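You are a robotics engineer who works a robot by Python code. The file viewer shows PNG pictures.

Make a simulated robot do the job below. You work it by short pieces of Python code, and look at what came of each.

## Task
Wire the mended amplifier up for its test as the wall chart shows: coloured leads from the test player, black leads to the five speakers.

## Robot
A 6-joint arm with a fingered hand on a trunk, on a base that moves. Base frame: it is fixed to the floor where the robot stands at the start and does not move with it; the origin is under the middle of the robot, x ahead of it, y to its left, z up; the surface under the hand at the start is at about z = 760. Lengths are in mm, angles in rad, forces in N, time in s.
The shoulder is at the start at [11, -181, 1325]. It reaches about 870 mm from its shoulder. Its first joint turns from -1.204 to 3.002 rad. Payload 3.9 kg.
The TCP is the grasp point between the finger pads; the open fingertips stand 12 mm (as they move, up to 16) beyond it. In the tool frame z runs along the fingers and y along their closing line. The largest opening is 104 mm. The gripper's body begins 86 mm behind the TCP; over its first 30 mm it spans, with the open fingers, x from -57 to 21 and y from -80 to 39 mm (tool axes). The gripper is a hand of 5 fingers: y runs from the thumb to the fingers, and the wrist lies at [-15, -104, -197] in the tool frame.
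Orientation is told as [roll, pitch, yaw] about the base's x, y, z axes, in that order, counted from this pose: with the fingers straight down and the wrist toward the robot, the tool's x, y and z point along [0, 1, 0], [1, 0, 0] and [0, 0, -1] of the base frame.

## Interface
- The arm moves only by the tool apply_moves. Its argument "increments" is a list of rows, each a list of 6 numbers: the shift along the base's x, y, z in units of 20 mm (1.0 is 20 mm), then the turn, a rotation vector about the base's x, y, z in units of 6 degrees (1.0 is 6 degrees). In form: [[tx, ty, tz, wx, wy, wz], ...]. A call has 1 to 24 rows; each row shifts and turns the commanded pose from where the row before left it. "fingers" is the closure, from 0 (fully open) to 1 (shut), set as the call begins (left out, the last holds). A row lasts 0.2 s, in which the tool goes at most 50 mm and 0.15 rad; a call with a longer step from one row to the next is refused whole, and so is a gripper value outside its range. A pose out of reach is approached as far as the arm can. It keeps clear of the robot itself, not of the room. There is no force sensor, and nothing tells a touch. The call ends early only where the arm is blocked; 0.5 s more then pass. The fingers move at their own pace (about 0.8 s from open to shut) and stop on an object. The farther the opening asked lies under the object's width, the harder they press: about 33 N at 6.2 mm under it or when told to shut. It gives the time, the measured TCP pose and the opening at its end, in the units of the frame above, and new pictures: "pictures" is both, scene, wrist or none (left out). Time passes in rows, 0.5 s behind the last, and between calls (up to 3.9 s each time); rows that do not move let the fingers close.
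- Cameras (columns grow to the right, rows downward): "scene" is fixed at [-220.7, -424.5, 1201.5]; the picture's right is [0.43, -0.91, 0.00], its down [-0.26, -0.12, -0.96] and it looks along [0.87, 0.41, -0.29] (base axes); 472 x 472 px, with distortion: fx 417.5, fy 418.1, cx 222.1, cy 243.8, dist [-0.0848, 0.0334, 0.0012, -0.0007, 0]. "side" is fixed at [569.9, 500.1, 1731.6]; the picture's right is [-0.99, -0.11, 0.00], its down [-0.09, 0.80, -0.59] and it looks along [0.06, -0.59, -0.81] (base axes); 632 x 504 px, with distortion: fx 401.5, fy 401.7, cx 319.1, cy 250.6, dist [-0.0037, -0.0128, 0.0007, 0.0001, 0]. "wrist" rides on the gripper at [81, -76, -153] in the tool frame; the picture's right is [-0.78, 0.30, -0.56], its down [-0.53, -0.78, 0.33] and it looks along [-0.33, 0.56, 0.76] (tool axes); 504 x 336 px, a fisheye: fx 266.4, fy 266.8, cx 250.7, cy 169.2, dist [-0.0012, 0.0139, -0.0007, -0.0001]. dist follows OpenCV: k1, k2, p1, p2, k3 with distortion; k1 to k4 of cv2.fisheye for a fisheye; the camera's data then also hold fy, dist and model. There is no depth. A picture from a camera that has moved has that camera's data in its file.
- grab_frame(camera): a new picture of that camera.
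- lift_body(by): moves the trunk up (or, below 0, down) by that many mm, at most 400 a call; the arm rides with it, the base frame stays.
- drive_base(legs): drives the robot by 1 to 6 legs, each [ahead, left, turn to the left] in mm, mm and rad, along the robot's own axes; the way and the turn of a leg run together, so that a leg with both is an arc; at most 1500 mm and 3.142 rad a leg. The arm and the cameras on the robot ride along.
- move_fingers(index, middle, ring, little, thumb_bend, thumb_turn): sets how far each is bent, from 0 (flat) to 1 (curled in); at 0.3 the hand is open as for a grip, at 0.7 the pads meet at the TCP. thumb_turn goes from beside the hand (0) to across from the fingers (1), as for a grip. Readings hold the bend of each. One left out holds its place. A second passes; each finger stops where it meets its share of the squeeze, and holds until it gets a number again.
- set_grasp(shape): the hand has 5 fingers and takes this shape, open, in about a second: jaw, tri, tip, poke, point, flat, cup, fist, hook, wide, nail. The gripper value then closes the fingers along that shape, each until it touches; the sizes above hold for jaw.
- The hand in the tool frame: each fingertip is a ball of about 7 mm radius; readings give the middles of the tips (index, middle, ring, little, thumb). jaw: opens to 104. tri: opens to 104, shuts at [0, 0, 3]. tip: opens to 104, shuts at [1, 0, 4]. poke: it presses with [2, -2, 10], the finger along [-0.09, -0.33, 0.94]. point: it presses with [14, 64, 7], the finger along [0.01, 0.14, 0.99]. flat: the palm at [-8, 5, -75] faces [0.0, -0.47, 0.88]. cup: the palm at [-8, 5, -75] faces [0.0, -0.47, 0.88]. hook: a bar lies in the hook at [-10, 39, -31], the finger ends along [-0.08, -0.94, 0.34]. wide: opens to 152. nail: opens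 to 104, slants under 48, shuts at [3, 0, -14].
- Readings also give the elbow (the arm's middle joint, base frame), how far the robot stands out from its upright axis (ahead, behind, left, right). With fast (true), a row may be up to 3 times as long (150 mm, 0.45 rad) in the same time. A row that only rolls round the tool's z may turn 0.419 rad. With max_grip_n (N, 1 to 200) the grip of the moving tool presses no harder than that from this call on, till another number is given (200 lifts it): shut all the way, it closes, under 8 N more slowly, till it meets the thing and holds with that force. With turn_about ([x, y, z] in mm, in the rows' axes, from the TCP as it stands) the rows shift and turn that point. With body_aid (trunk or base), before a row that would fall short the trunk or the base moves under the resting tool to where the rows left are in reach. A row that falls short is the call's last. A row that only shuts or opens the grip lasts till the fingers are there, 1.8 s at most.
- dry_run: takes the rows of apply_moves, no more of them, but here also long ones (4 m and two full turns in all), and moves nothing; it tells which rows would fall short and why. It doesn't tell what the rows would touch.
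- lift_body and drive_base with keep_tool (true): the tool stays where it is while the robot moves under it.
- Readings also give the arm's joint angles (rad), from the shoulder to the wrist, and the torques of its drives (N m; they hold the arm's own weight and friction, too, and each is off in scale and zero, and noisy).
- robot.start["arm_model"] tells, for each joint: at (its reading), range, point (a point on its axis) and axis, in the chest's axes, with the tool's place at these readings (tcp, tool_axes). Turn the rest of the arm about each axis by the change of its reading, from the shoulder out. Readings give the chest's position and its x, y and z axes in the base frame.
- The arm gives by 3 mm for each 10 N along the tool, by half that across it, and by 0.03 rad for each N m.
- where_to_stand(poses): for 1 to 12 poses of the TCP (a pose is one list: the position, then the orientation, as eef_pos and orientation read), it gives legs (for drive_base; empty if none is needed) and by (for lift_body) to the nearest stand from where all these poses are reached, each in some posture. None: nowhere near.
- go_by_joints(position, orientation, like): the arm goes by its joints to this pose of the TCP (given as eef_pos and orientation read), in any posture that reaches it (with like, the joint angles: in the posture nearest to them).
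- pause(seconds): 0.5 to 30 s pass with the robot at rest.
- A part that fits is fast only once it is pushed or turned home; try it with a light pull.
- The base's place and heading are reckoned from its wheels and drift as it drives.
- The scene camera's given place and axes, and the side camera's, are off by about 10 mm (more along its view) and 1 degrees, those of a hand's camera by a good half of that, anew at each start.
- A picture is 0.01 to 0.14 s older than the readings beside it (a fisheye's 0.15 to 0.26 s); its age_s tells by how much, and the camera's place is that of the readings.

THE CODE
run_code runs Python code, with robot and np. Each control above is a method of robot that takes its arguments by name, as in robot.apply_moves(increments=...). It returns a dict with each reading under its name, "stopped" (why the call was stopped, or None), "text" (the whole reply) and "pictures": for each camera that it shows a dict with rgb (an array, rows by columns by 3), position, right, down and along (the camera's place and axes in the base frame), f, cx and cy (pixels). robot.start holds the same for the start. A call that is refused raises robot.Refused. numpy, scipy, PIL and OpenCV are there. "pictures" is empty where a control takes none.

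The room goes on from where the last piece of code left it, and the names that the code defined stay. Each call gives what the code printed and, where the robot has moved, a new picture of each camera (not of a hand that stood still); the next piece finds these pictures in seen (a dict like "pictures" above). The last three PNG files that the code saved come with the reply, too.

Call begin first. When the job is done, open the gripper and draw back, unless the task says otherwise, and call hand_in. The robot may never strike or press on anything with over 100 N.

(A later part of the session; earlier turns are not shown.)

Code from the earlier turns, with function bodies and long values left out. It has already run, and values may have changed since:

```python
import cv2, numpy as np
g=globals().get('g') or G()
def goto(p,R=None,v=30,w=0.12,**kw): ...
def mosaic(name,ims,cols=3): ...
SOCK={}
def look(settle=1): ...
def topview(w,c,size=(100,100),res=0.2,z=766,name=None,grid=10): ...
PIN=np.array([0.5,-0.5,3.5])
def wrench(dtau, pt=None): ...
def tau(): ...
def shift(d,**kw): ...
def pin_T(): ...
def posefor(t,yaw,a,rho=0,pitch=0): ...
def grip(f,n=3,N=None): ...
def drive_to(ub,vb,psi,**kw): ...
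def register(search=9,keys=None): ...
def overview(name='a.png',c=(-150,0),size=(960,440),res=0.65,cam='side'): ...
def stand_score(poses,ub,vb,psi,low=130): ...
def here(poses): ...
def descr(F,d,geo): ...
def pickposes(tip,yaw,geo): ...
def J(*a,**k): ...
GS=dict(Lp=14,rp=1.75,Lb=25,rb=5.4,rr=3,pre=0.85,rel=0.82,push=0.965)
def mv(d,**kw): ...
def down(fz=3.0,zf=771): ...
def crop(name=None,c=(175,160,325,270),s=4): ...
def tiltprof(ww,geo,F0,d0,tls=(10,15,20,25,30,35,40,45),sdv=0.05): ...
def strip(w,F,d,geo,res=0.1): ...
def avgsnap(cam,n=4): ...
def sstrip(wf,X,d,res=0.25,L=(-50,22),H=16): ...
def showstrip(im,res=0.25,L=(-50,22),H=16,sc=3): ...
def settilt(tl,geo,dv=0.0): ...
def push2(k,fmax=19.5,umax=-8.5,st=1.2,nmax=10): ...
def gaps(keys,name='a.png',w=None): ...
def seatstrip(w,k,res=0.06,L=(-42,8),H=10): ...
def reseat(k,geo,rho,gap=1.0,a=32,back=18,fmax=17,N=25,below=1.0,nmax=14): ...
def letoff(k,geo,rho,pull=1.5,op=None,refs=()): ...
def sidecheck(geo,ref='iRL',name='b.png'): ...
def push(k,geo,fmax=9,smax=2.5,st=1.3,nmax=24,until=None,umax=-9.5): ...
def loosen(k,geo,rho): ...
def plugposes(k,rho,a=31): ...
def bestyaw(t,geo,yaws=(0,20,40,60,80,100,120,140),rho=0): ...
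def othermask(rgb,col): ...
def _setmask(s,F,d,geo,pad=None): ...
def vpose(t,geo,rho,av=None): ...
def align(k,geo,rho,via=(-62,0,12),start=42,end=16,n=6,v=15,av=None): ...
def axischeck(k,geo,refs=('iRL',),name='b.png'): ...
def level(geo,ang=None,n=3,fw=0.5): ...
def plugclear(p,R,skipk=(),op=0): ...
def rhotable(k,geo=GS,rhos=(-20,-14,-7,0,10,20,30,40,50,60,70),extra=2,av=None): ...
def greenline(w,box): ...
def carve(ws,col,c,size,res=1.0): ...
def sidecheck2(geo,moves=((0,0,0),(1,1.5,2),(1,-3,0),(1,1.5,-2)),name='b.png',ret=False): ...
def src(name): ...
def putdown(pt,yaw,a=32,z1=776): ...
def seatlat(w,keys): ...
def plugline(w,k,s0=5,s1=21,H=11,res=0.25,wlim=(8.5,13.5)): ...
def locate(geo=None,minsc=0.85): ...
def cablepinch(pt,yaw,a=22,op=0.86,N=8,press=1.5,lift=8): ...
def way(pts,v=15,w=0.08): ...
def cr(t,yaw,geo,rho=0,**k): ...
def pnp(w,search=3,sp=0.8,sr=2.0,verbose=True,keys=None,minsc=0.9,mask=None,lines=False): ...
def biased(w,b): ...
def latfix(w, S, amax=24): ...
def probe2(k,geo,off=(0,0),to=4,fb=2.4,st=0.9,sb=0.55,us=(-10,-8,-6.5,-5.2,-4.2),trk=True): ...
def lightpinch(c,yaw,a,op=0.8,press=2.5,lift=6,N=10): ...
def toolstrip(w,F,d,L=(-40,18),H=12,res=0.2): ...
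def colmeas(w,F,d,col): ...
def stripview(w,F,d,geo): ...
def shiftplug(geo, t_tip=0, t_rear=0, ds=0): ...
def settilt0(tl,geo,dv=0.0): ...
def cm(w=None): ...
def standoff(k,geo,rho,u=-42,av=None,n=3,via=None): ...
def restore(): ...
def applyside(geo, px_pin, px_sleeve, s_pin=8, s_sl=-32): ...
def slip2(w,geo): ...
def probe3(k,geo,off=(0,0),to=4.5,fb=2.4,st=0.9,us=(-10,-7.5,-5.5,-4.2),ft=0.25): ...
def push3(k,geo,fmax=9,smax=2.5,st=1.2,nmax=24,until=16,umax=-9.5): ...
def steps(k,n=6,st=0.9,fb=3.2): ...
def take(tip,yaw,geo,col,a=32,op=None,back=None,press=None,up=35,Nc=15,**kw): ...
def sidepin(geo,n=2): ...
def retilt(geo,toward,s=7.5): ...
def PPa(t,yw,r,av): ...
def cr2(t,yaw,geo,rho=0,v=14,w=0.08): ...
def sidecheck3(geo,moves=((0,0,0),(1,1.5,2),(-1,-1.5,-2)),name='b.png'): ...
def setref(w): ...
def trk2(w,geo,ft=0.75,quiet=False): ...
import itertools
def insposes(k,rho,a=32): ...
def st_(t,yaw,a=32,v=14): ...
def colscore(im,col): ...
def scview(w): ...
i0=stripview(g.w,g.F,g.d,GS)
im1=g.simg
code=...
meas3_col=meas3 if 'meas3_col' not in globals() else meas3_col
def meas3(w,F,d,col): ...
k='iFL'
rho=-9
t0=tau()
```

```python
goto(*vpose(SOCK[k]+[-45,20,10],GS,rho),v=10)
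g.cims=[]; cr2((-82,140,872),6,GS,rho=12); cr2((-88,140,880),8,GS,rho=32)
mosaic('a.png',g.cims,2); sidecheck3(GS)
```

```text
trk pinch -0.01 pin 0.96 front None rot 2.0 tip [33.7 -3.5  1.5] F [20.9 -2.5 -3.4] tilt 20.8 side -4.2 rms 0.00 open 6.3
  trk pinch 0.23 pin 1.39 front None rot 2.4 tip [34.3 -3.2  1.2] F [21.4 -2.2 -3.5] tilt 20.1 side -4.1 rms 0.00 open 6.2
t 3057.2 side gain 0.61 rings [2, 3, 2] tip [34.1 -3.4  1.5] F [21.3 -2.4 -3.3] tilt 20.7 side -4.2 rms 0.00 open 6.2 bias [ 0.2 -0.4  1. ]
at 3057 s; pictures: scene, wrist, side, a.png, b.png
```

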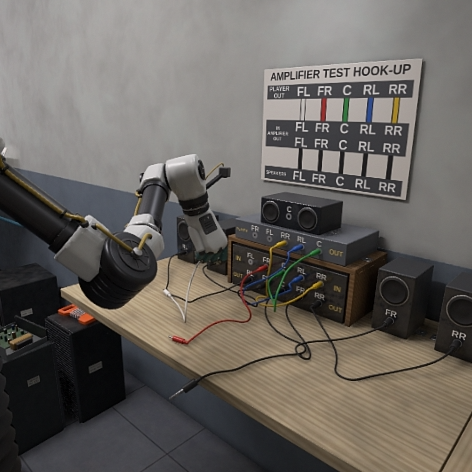

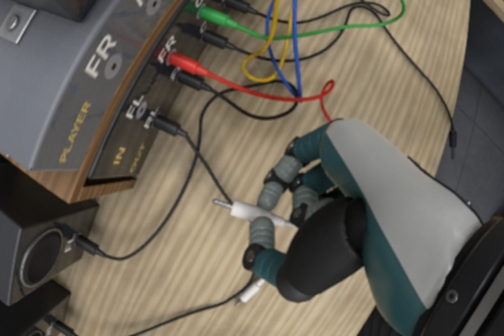

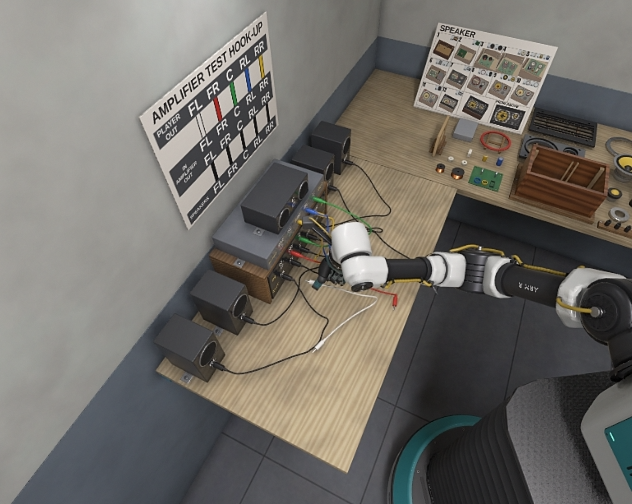

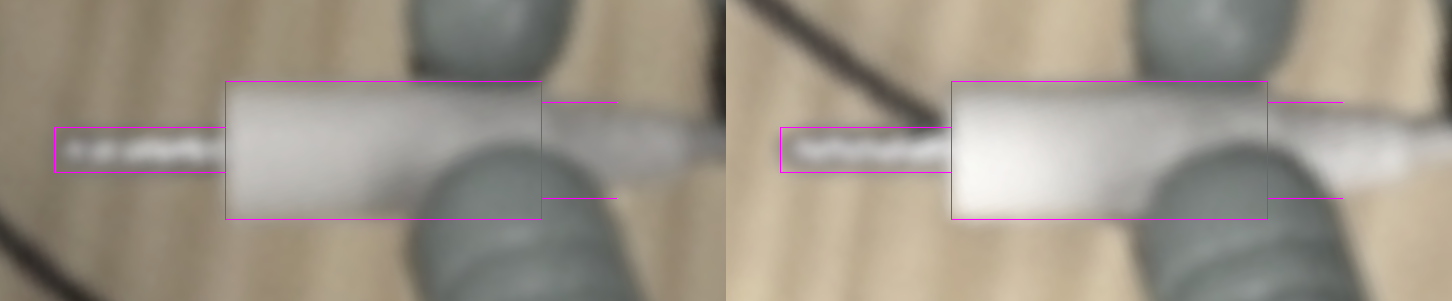

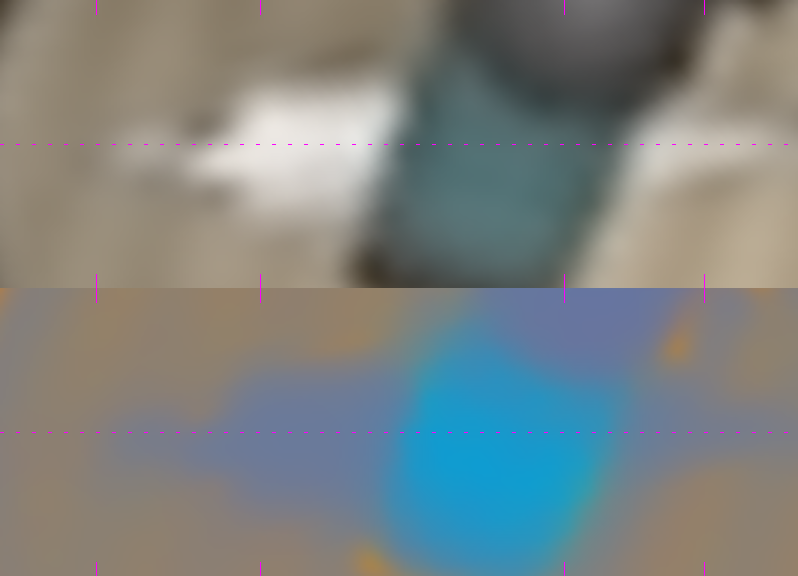

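```python
applyside(GS,-10,-1,8,-35); setref(g.w)
trk2_full=trk2
def trk2(w,geo,ft=None,quiet=False): return trk2_full(w,geo,ft=g.ft if ft is None else ft,quiet=quiet)
g.ft=0.45; AV=25
cr2((-70,142,860),4,GS,rho=8)
J(*vpose(SOCK[k]+[-44,30,8],GS,rho,AV),v=12,w=0.07); trk2(look(0),GS)
goto(*vpose(SOCK[k]+[-42,10,3],GS,rho,AV),v=8); trk2(look(0),GS)
standoff(k,GS,rho,u=-42,n=3,av=AV); rhotable(k,GS,rhos=(-9,),av=AV)
```

```text
tip toward camera -1.5 dv 0.5 tip [33.5 -2.7  2.8] F [20.9 -1.9 -2.4] tilt 22.1 side -3.5 rms 0.00
ref {'pin': -0.03, 'th': 0.52, 'front': None, 'ax': 0.28}
  trk pinch 0.48 pin 1.77 front None rot 2.7 tip [34.2 -1.2  1.3] F [21.3 -0.8 -3.3] tilt 19.4 side -1.9 rms 0.00 open 5.7
  trk pinch 0.52 pin 2.19 front None rot 3.4 tip [34.4 -0.9  0.8] F [21.4 -0.6 -3.6] tilt 18.6 side -1.4 rms 0.00 open 5.7
  trk pinch 0.49 pin 2.24 front None rot 3.6 tip [34.5 -0.9  0.7] F [21.5 -0.6 -3.6] tilt 18.4 side -1.3 rms 0.00 open 5.7
  trk pinch 0.52 pin 2.26 front None rot 3.6 tip [34.5 -0.8  0.7] F [21.5 -0.5 -3.6] tilt 18.4 side -1.3 rms 0.00 open 5.7
  rings 3 bias [ 0.5 -1.3  0.2] rel [-41.3  -1.   -1.2] lat (array([-0.  ,  0.18, -0.13]), ['iC', 'iFR'])
  trk pinch 0.51 pin 2.27 front None rot 3.6 tip [34.5 -0.8  0.7] F [21.5 -0.5 -3.6] tilt 18.4 side -1.3 rms 0.00 open 5.7
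  rings 3 bias [ 1.5 -0.7 -0.2] rel [-39.1  -1.2  -1.7] lat (array([-0.  ,  0.07, -0.05]), ['iC', 'iFR'])
  trk pinch 0.36 pin 1.75 front None rot 2.9 tip [34.4 -1.3  1.2] F [21.5 -0.9 -3.3] tilt 19.2 side -1.8 rms 0.00 open 5.8
  rings 3 bias [ 0.8 -0.9  0. ] rel [-36.7  -1.1  -2.3] lat (array([-0.  ,  0.06, -0.04]), ['iC', 'iFR'])
bias [ 0.95 -0.97 -0.  ]
iFL -9:0.22/amp18/iFR7
at 3066 s; pictures: scene, wrist, side, a.png
```

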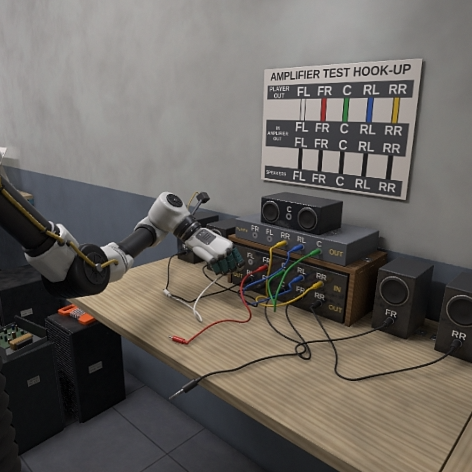

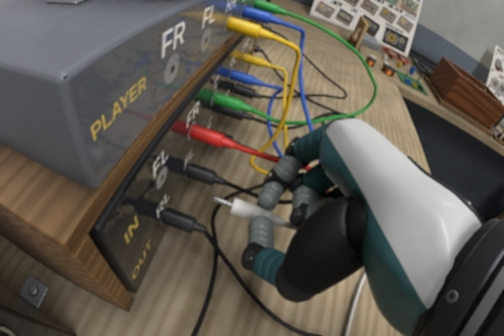

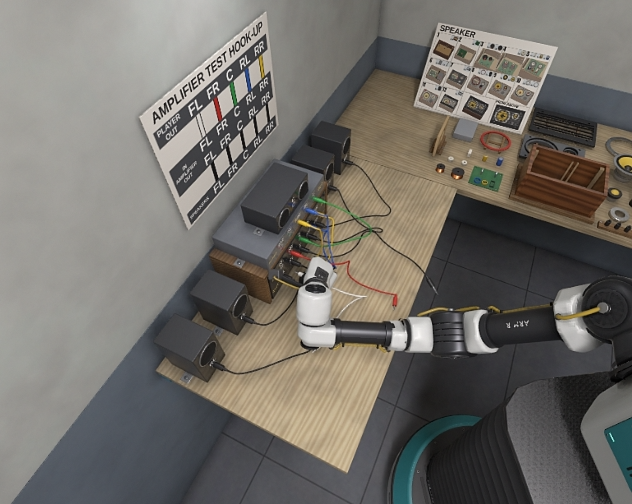

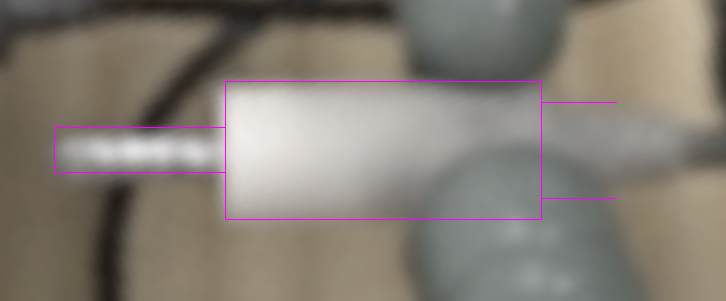

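```python
mv((21,0.8,1.5),n=4); res=probe3(k,GS,to=5.5,ft=0.45,fb=2.2)
w=biased(look(0),g.bias); mosaic('a.png',[seatstrip(w,x) for x in (k,'iFR')],1)
```

```text
[2 t2.8 [-14.5  -0.6  -0.4]] [2 t2.8 [-11.  -0.  -1.]] [2 t2.7 [-7.9  0.9  0.7]] [2 t2.8 [-6.3  0.9  0.8]] [2 t2.7 [-5.6  0.9  0.6]] est [-4.6  0.2  0.1] tip [34.6 -1.4  1.4] F [21.7 -0.9 -3.2] tilt 19.3 side -1.9 rms 0.00
-2.9:-0.1|0.0,-0.0 -2.0:-0.4|0.0,-0.0 -1.1:-0.3|0.0,-0.0 -0.2:-0.3|0.0,-0.0 0.7:-0.4|0.0,-0.0 1.6:-0.2|0.0,-0.0 2.5:0.9|0.0,0.4 3.4:2.2|0.0,0.7 4.3:2.6|0.0,0.7 in open 5.8 mean vz [ 0.4 -0.4]
at 3076 s; pictures: scene, wrist, side, b.png, a.png
```

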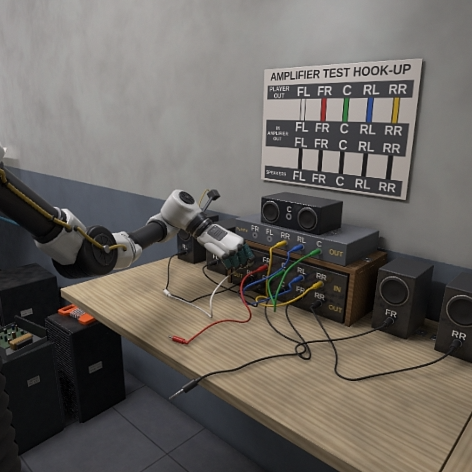

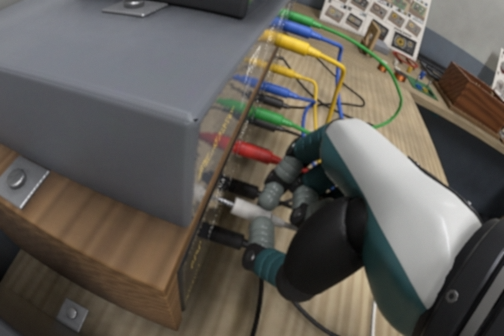

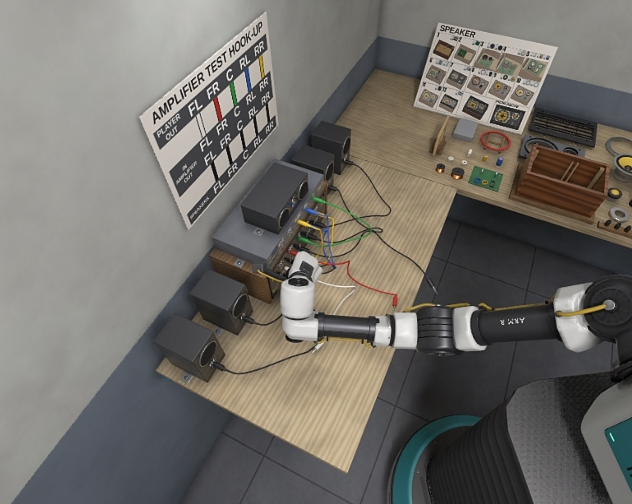

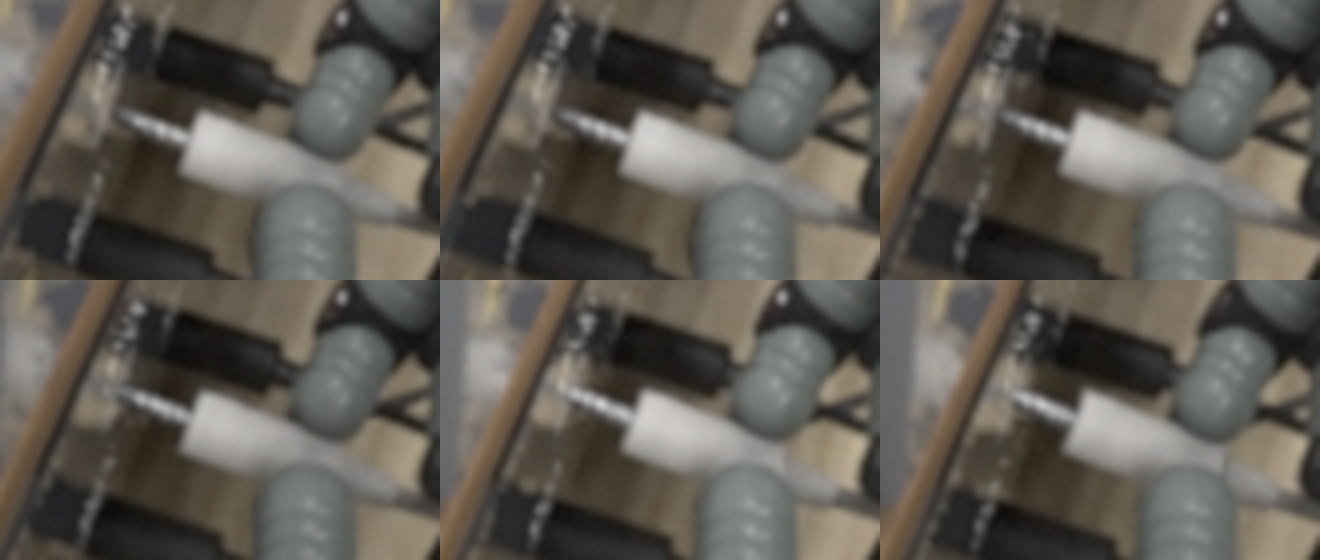

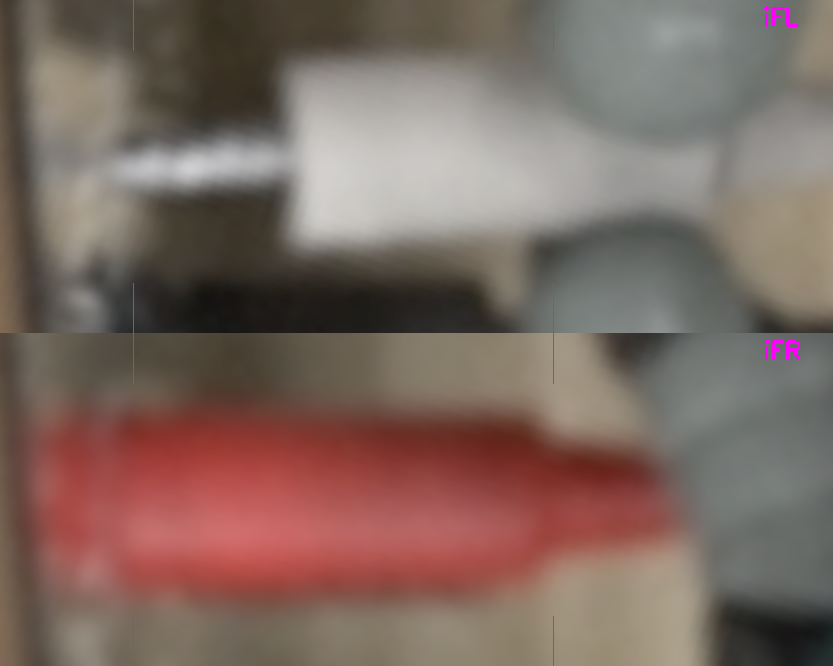

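```python
mv((0,-0.4,1.8)); dep,Fz=push3(k,GS,fmax=5.5,smax=2.5,until=8.5)
w=biased(look(0),g.bias); mosaic('a.png',[seatstrip(w,x) for x in (k,'iFR')],1)
```

```text
7.3:2.2|-2.0 8.0:3.1|-2.2 8.6:4.1|-1.6
F [-4.1 -0.4 -0.5] dep [ 8.6 -1.5  2. ] pinch [-28.6  -1.5   2.7] clear (51.4, 'player', 17) open 5.8
at 3078 s; pictures: scene, wrist, side, b.png, a.png
```

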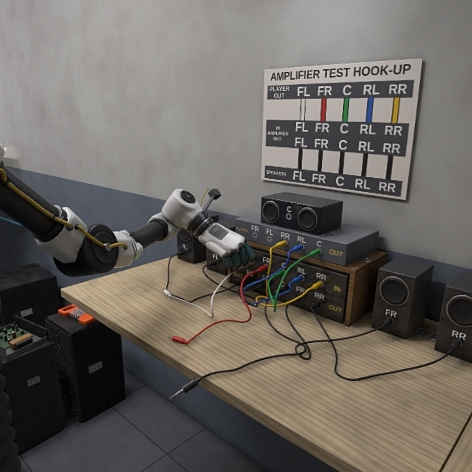

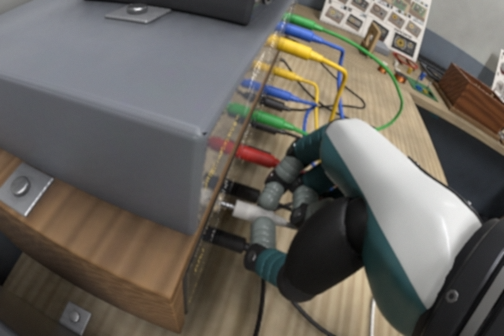

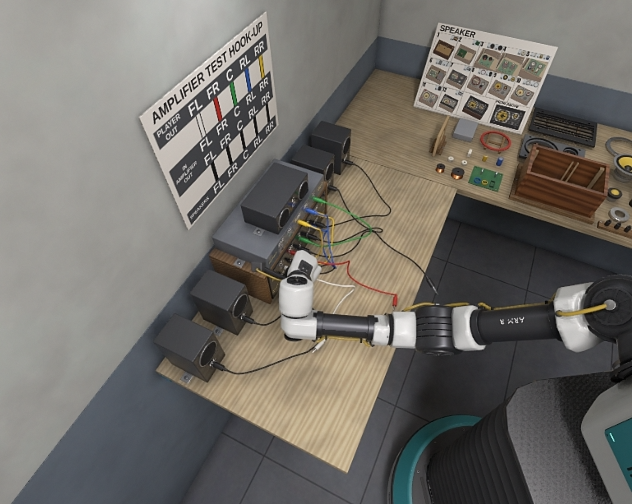

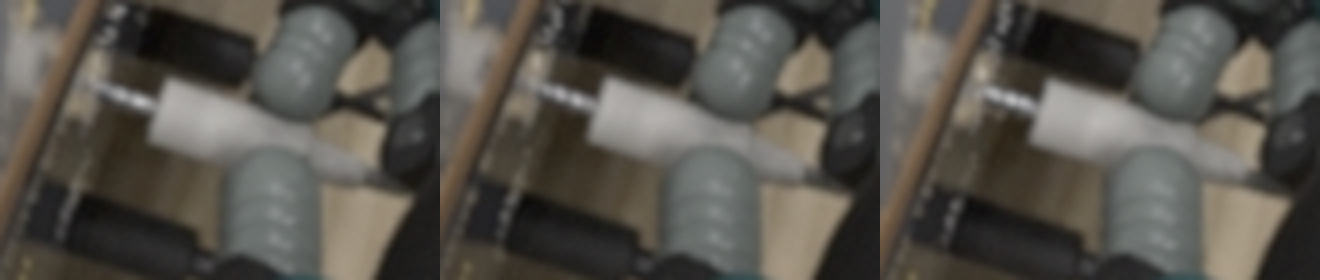

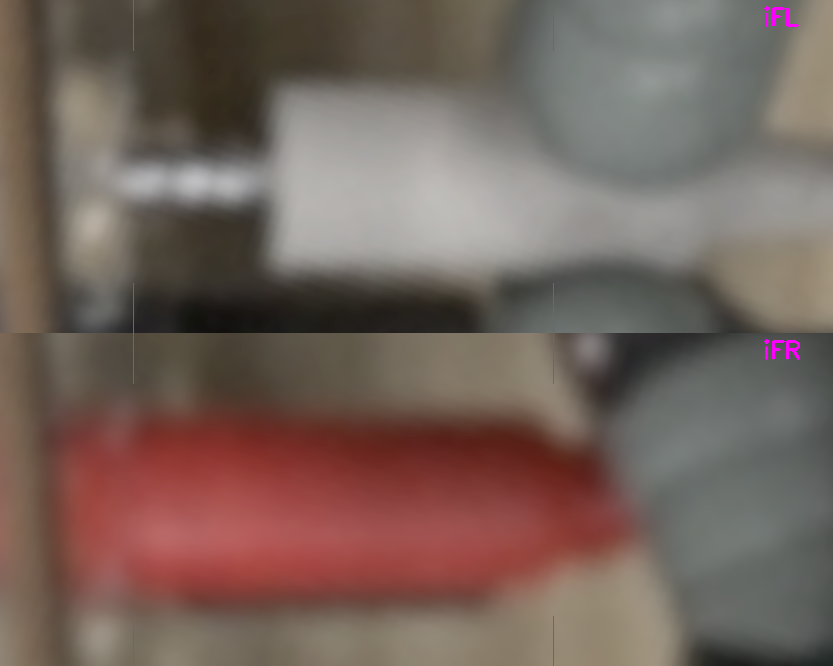

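```python
dep,Fz=push3(k,GS,fmax=8,smax=2.5,until=14,nmax=6)
w=biased(look(0),g.bias); mosaic('a.png',[seatstrip(w,x) for x in (k,'iFR')],1)
```

```text
9.8:2.8|-1.8 10.2:4.8|-1.8 10.5:6.8|-1.8 11.8:7.9|-1.4 11.6:7.7|-0.2 11.9:8.7|-0.2
F [-8.7  0.9  0.3] dep [11.9  0.   1.5] pinch [-23.8  -0.1   2.1] clear (47.3, 'player', 17) open 5.7
at 3081 s; pictures: scene, wrist, side, b.png, a.png
```

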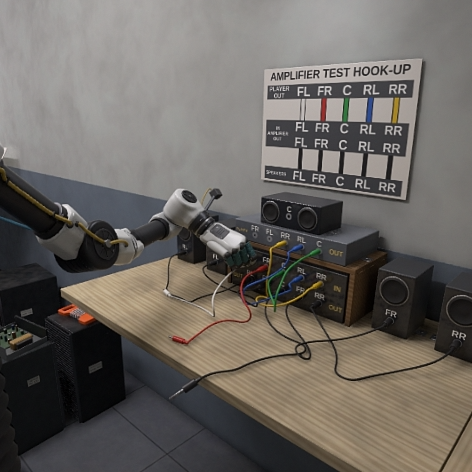

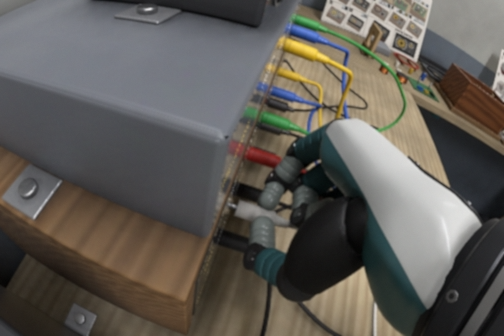

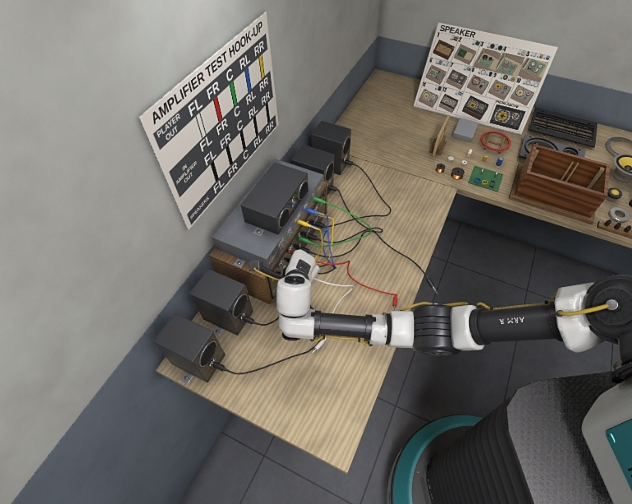

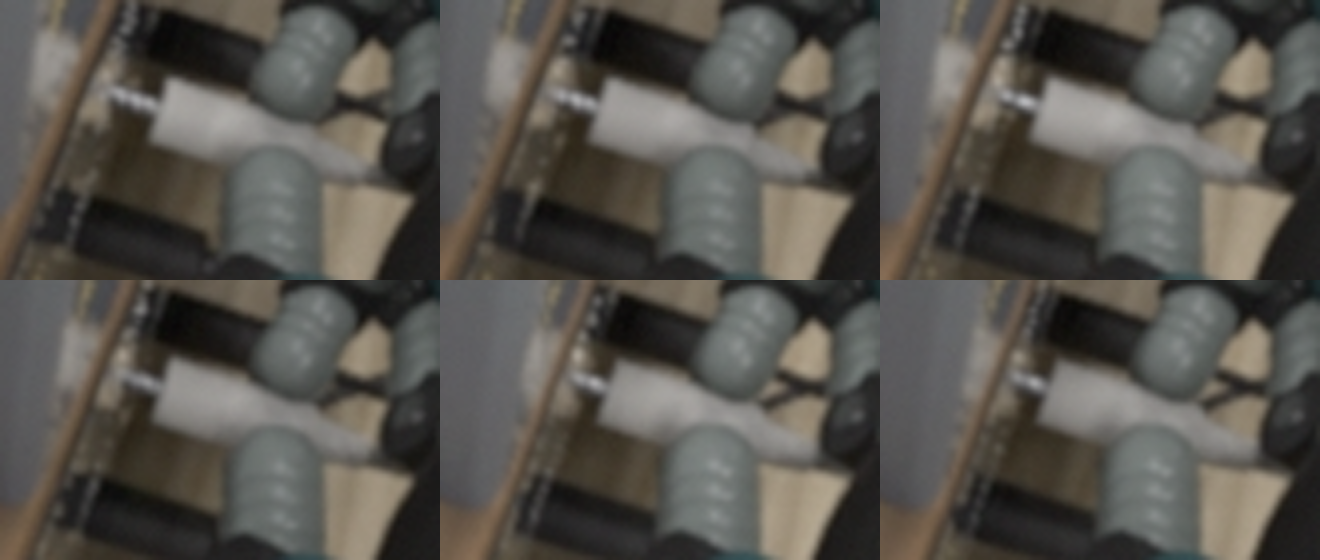

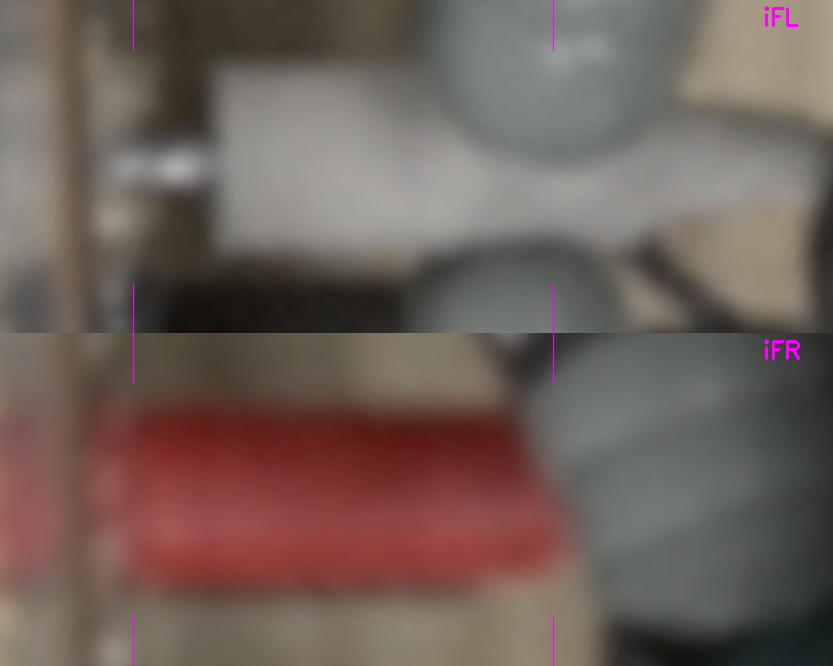

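```python
grip(1,3,21); push2(k,fmax=16.5,umax=-12,nmax=14)
w=biased(look(0),g.bias); mosaic('a.png',[seatstrip(w,x) for x in (k,'iFR')],1); print(g.r['opening'])
```

```text
-23.5:10.4 -23.3:11.7 -18.7:8.0 -18.6:8.6 -18.3:8.8 -17.8:10.2 -17.8:11.7 -17.8:13.8 -13.8:11.8 -14.1:13.6 -13.9:14.7 -11.7:15.2 [-15.2   1.4  -0.7]
6.4
at 3087 s; pictures: scene, wrist, side, b.png, a.png
```

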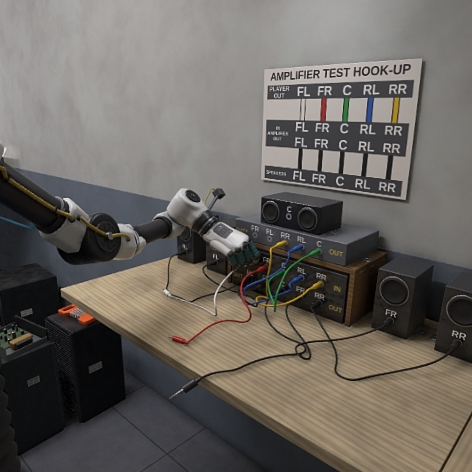

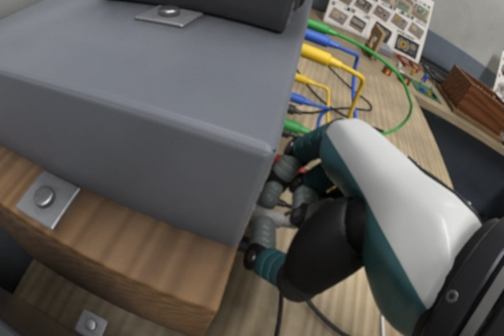

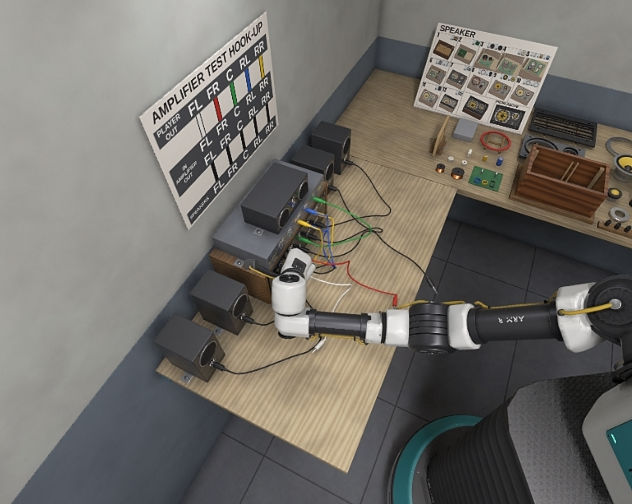

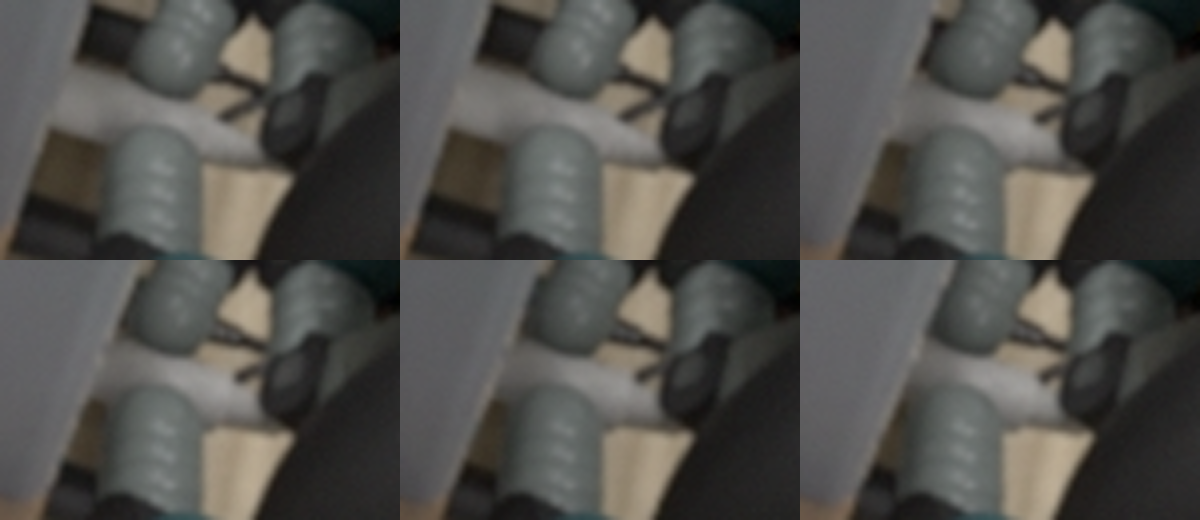

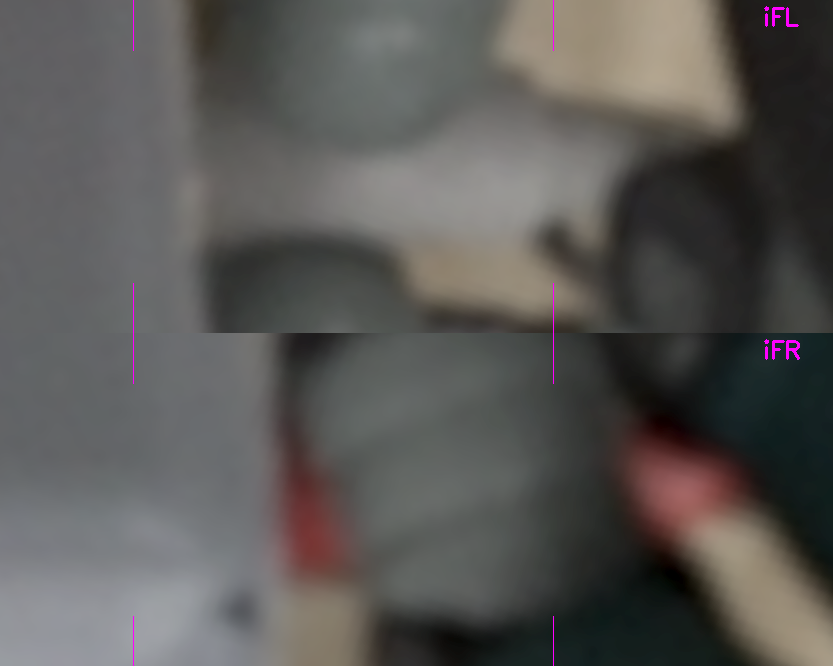

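```python
gp=letoff(k,GS,rho,pull=0.5,refs=('iFR','iC'))
```

```text
pull ['-5.1', '-3.3', '-2.0', '0.0', '3.4'] final gap [ 0.4 -1.2  0.4] rings 0 cost 0.31
at 3094 s; pictures: scene, wrist, side, a.png
```

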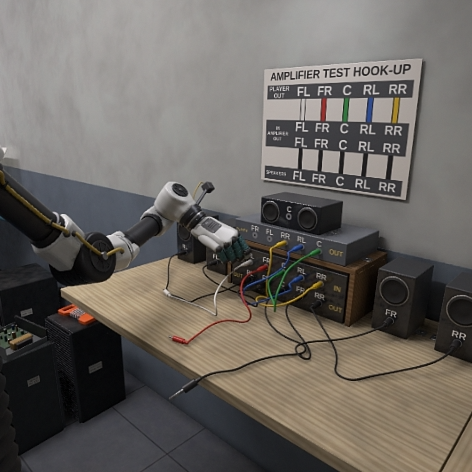

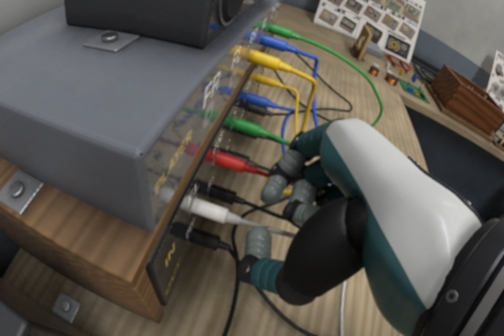

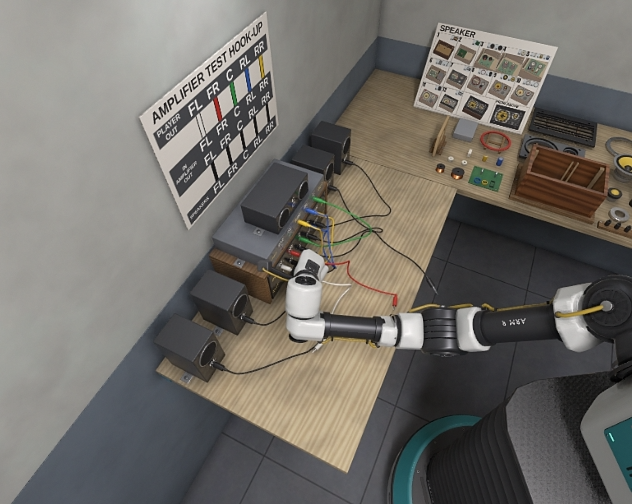

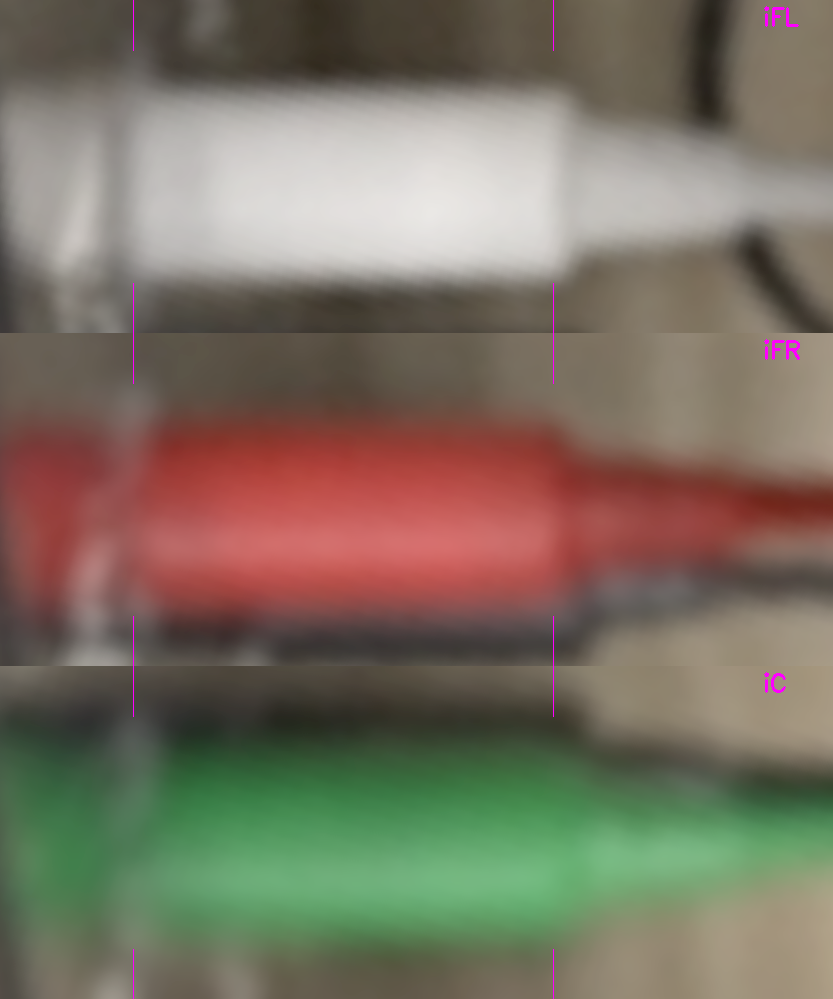

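```python
shift((-10,25,22),n=3); shift((-35,40,25),n=4)
print(here([posefor((-225,200,880),60,28),posefor((-230,200,870),45,28)]))
J(*posefor((-230,200,875),50,28)); w=look(1)
topview(w,(-200,200),(280,240),0.27,z=765,name='a.png',grid=20); overview('b.png',c=(-180,80),size=(600,440),res=0.55)
```

```text
[0.19, 0.25]
at 3100 s; pictures: scene, wrist, side, a.png, b.png
```

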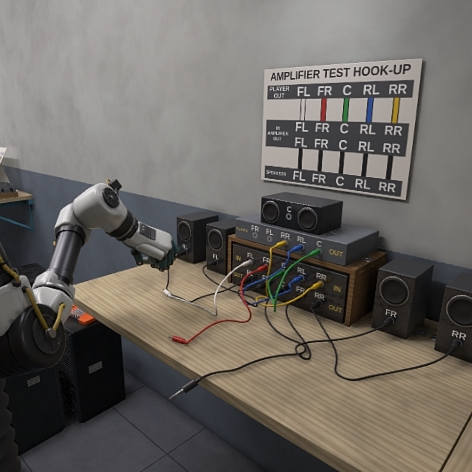

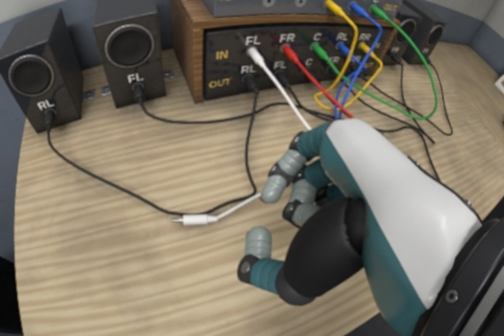

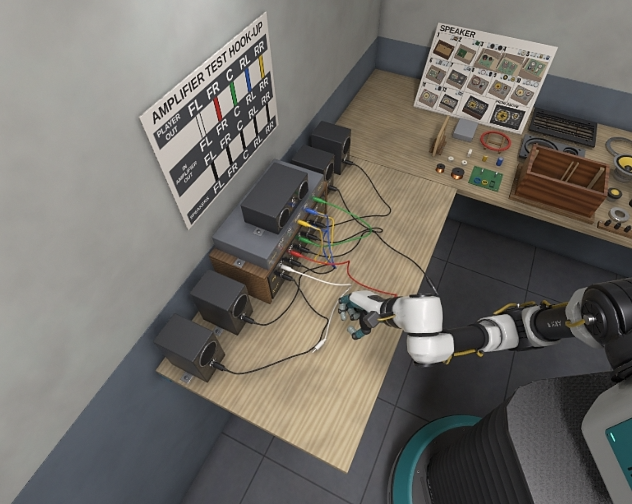

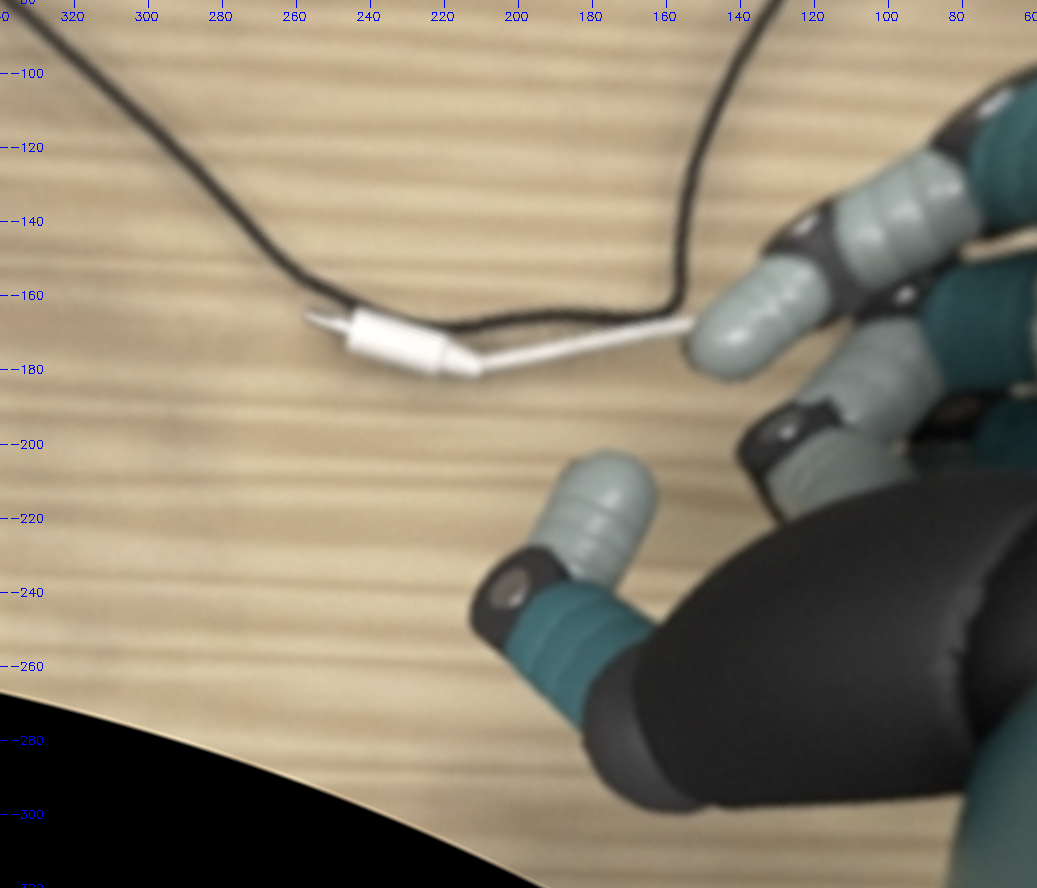

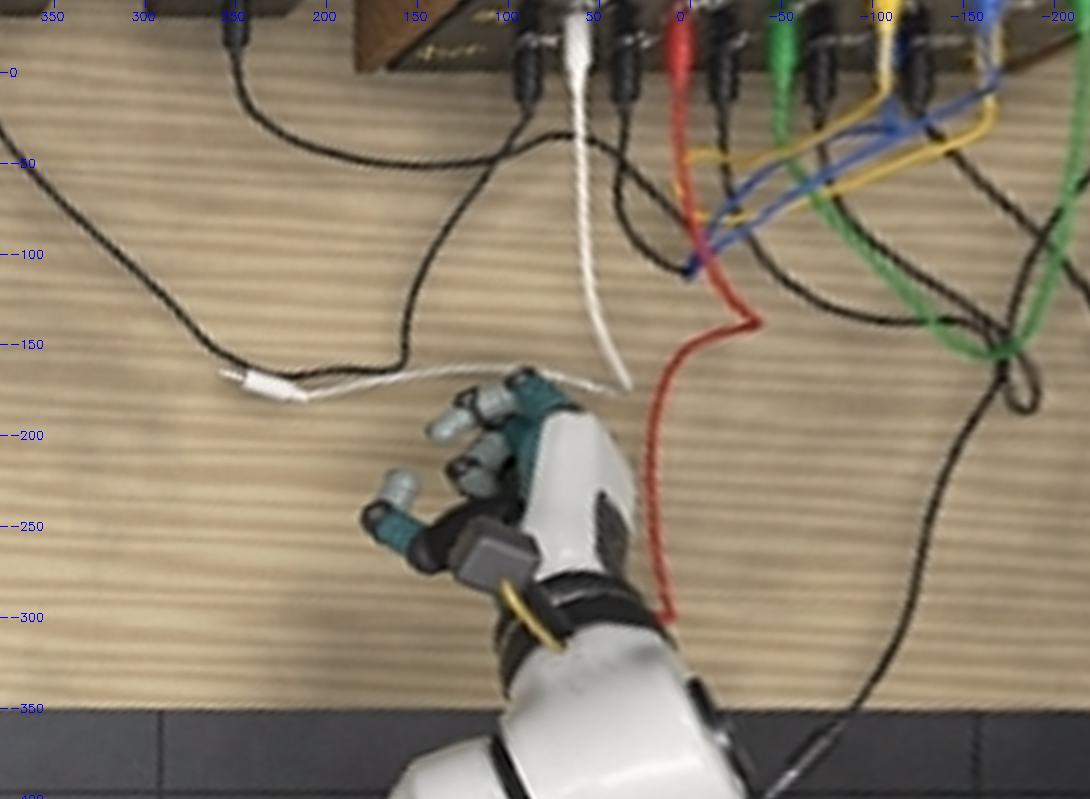

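```python
print(here([posefor((-166,128,820),92,20),posefor((-166,128,768),92,20),posefor((-225,125,775),85,20),posefor((-240,120,775),70,20)]))
J(*posefor((-185,112,835),88,20),fingers=0.86); w=look(1)
topview(w,(-165,170),(200,120),0.2,z=763,name='a.png',grid=10)
```

```text
[np.float64(0.06), np.float64(0.45), np.float64(0.4), 0.41]
jgoto: no good posture None
Traceback (most recent call last):
  File "code383", line 2, in <module>
    J(*posefor((-185,112,835),88,20),fingers=0.86); w=look(1)
    ~^^^^^^^^^^^^^^^^^^^^^^^^^^^^^^^^^^^^^^^^^^^^^
RuntimeError: jgoto failed
at 3100 s; pictures: none, as the robot has not moved
```

```python
pa=[posefor((-180,115,835),88,20),posefor((-166,128,768),92,20),posefor((-235,120,775),78,20)]; pb=pickposes((-210,245),75,GS)
res=[]
for st in itertools.product((-750,-780,-800),(130,170,210,250),(28,35,42)):
    s=[stand_score(pa,*st),stand_score(pb,*st),stand_score(insposes('pFL',-14,27),*st)]
    res.append((round(min(s),2),np.round(s,2).tolist(),st))
res.sort(reverse=True)
for r_ in res[:8]: print(r_)
```

```text
(np.float64(0.21), [0.48, 0.27, 0.21], (-800, 210, 35))
(0.21, [0.46, 0.21, 0.24], (-780, 250, 28))
(0.18, [0.42, 0.23, 0.18], (-780, 210, 35))
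(np.float64(0.16), [0.52, 0.23, 0.16], (-800, 250, 28))
(0.15, [0.4, 0.15, 0.17], (-800, 170, 35))
(0.15, [0.38, 0.15, 0.22], (-750, 250, 28))
(0.14, [0.42, 0.19, 0.14], (-800, 130, 42))
(np.float64(0.12), [0.38, 0.13, 0.12], (-800, 210, 28))
at 3100 s; pictures: none, as the robot has not moved
```

```python
drive_to(-790,220,33,keep_tool=True); print(pin_T().round(0), g.r['stopped'])
J(*posefor((-200,150,890),45,28)); look(2); register()
J(*posefor((-188,112,835),88,20),fingers=0.86); w=look(1)
topview(w,(-165,170),(200,120),0.2,z=763,name='a.png',grid=10)
```

```text
base [-786.8  214.5   32.8]
[-227.  199.  877.] None
pnp ['pFR', 'pFL'] {} rms 0.0 max 0.0 d(uvz) [ 0.6  -1.8  -0.88] rot [-0.2  0.3  0.2] sd [2.96 1.43 3.26]
too few rings
at 3107 s; pictures: scene, wrist, side, a.png
```

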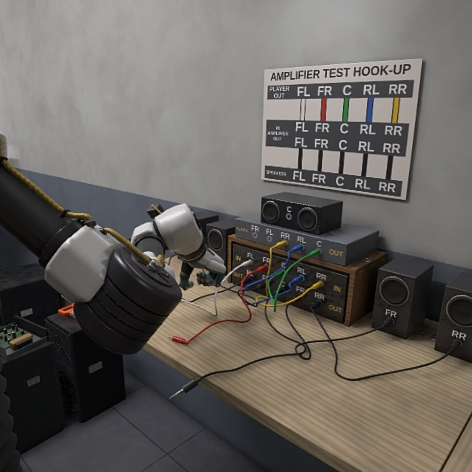

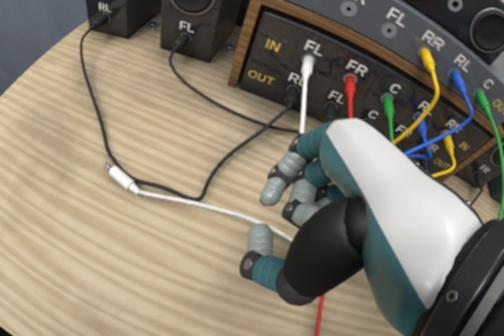

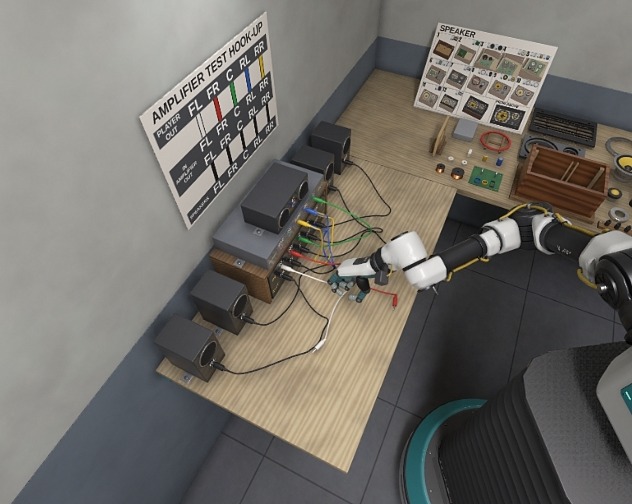

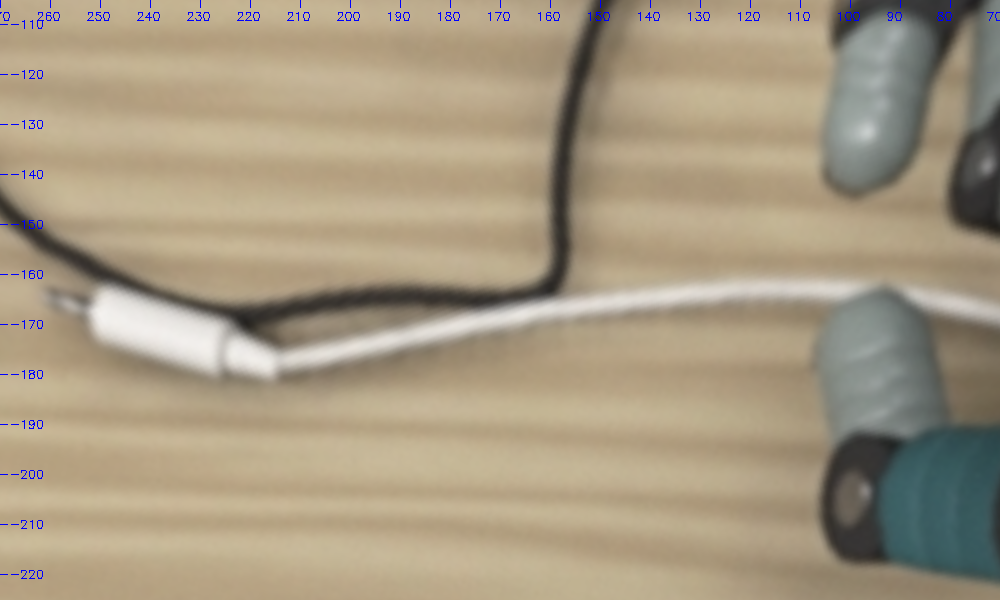

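```python
goto(*posefor((-170,135,805),92,20),v=12)
cablepinch((-165,137),94,a=20)
```

```text
down at 7.5 [-0.7 -0.6  4.9]
opening 0.2 [-163.3  135.1  772.6]
at 3120 s; pictures: scene, wrist, side, a.png
```

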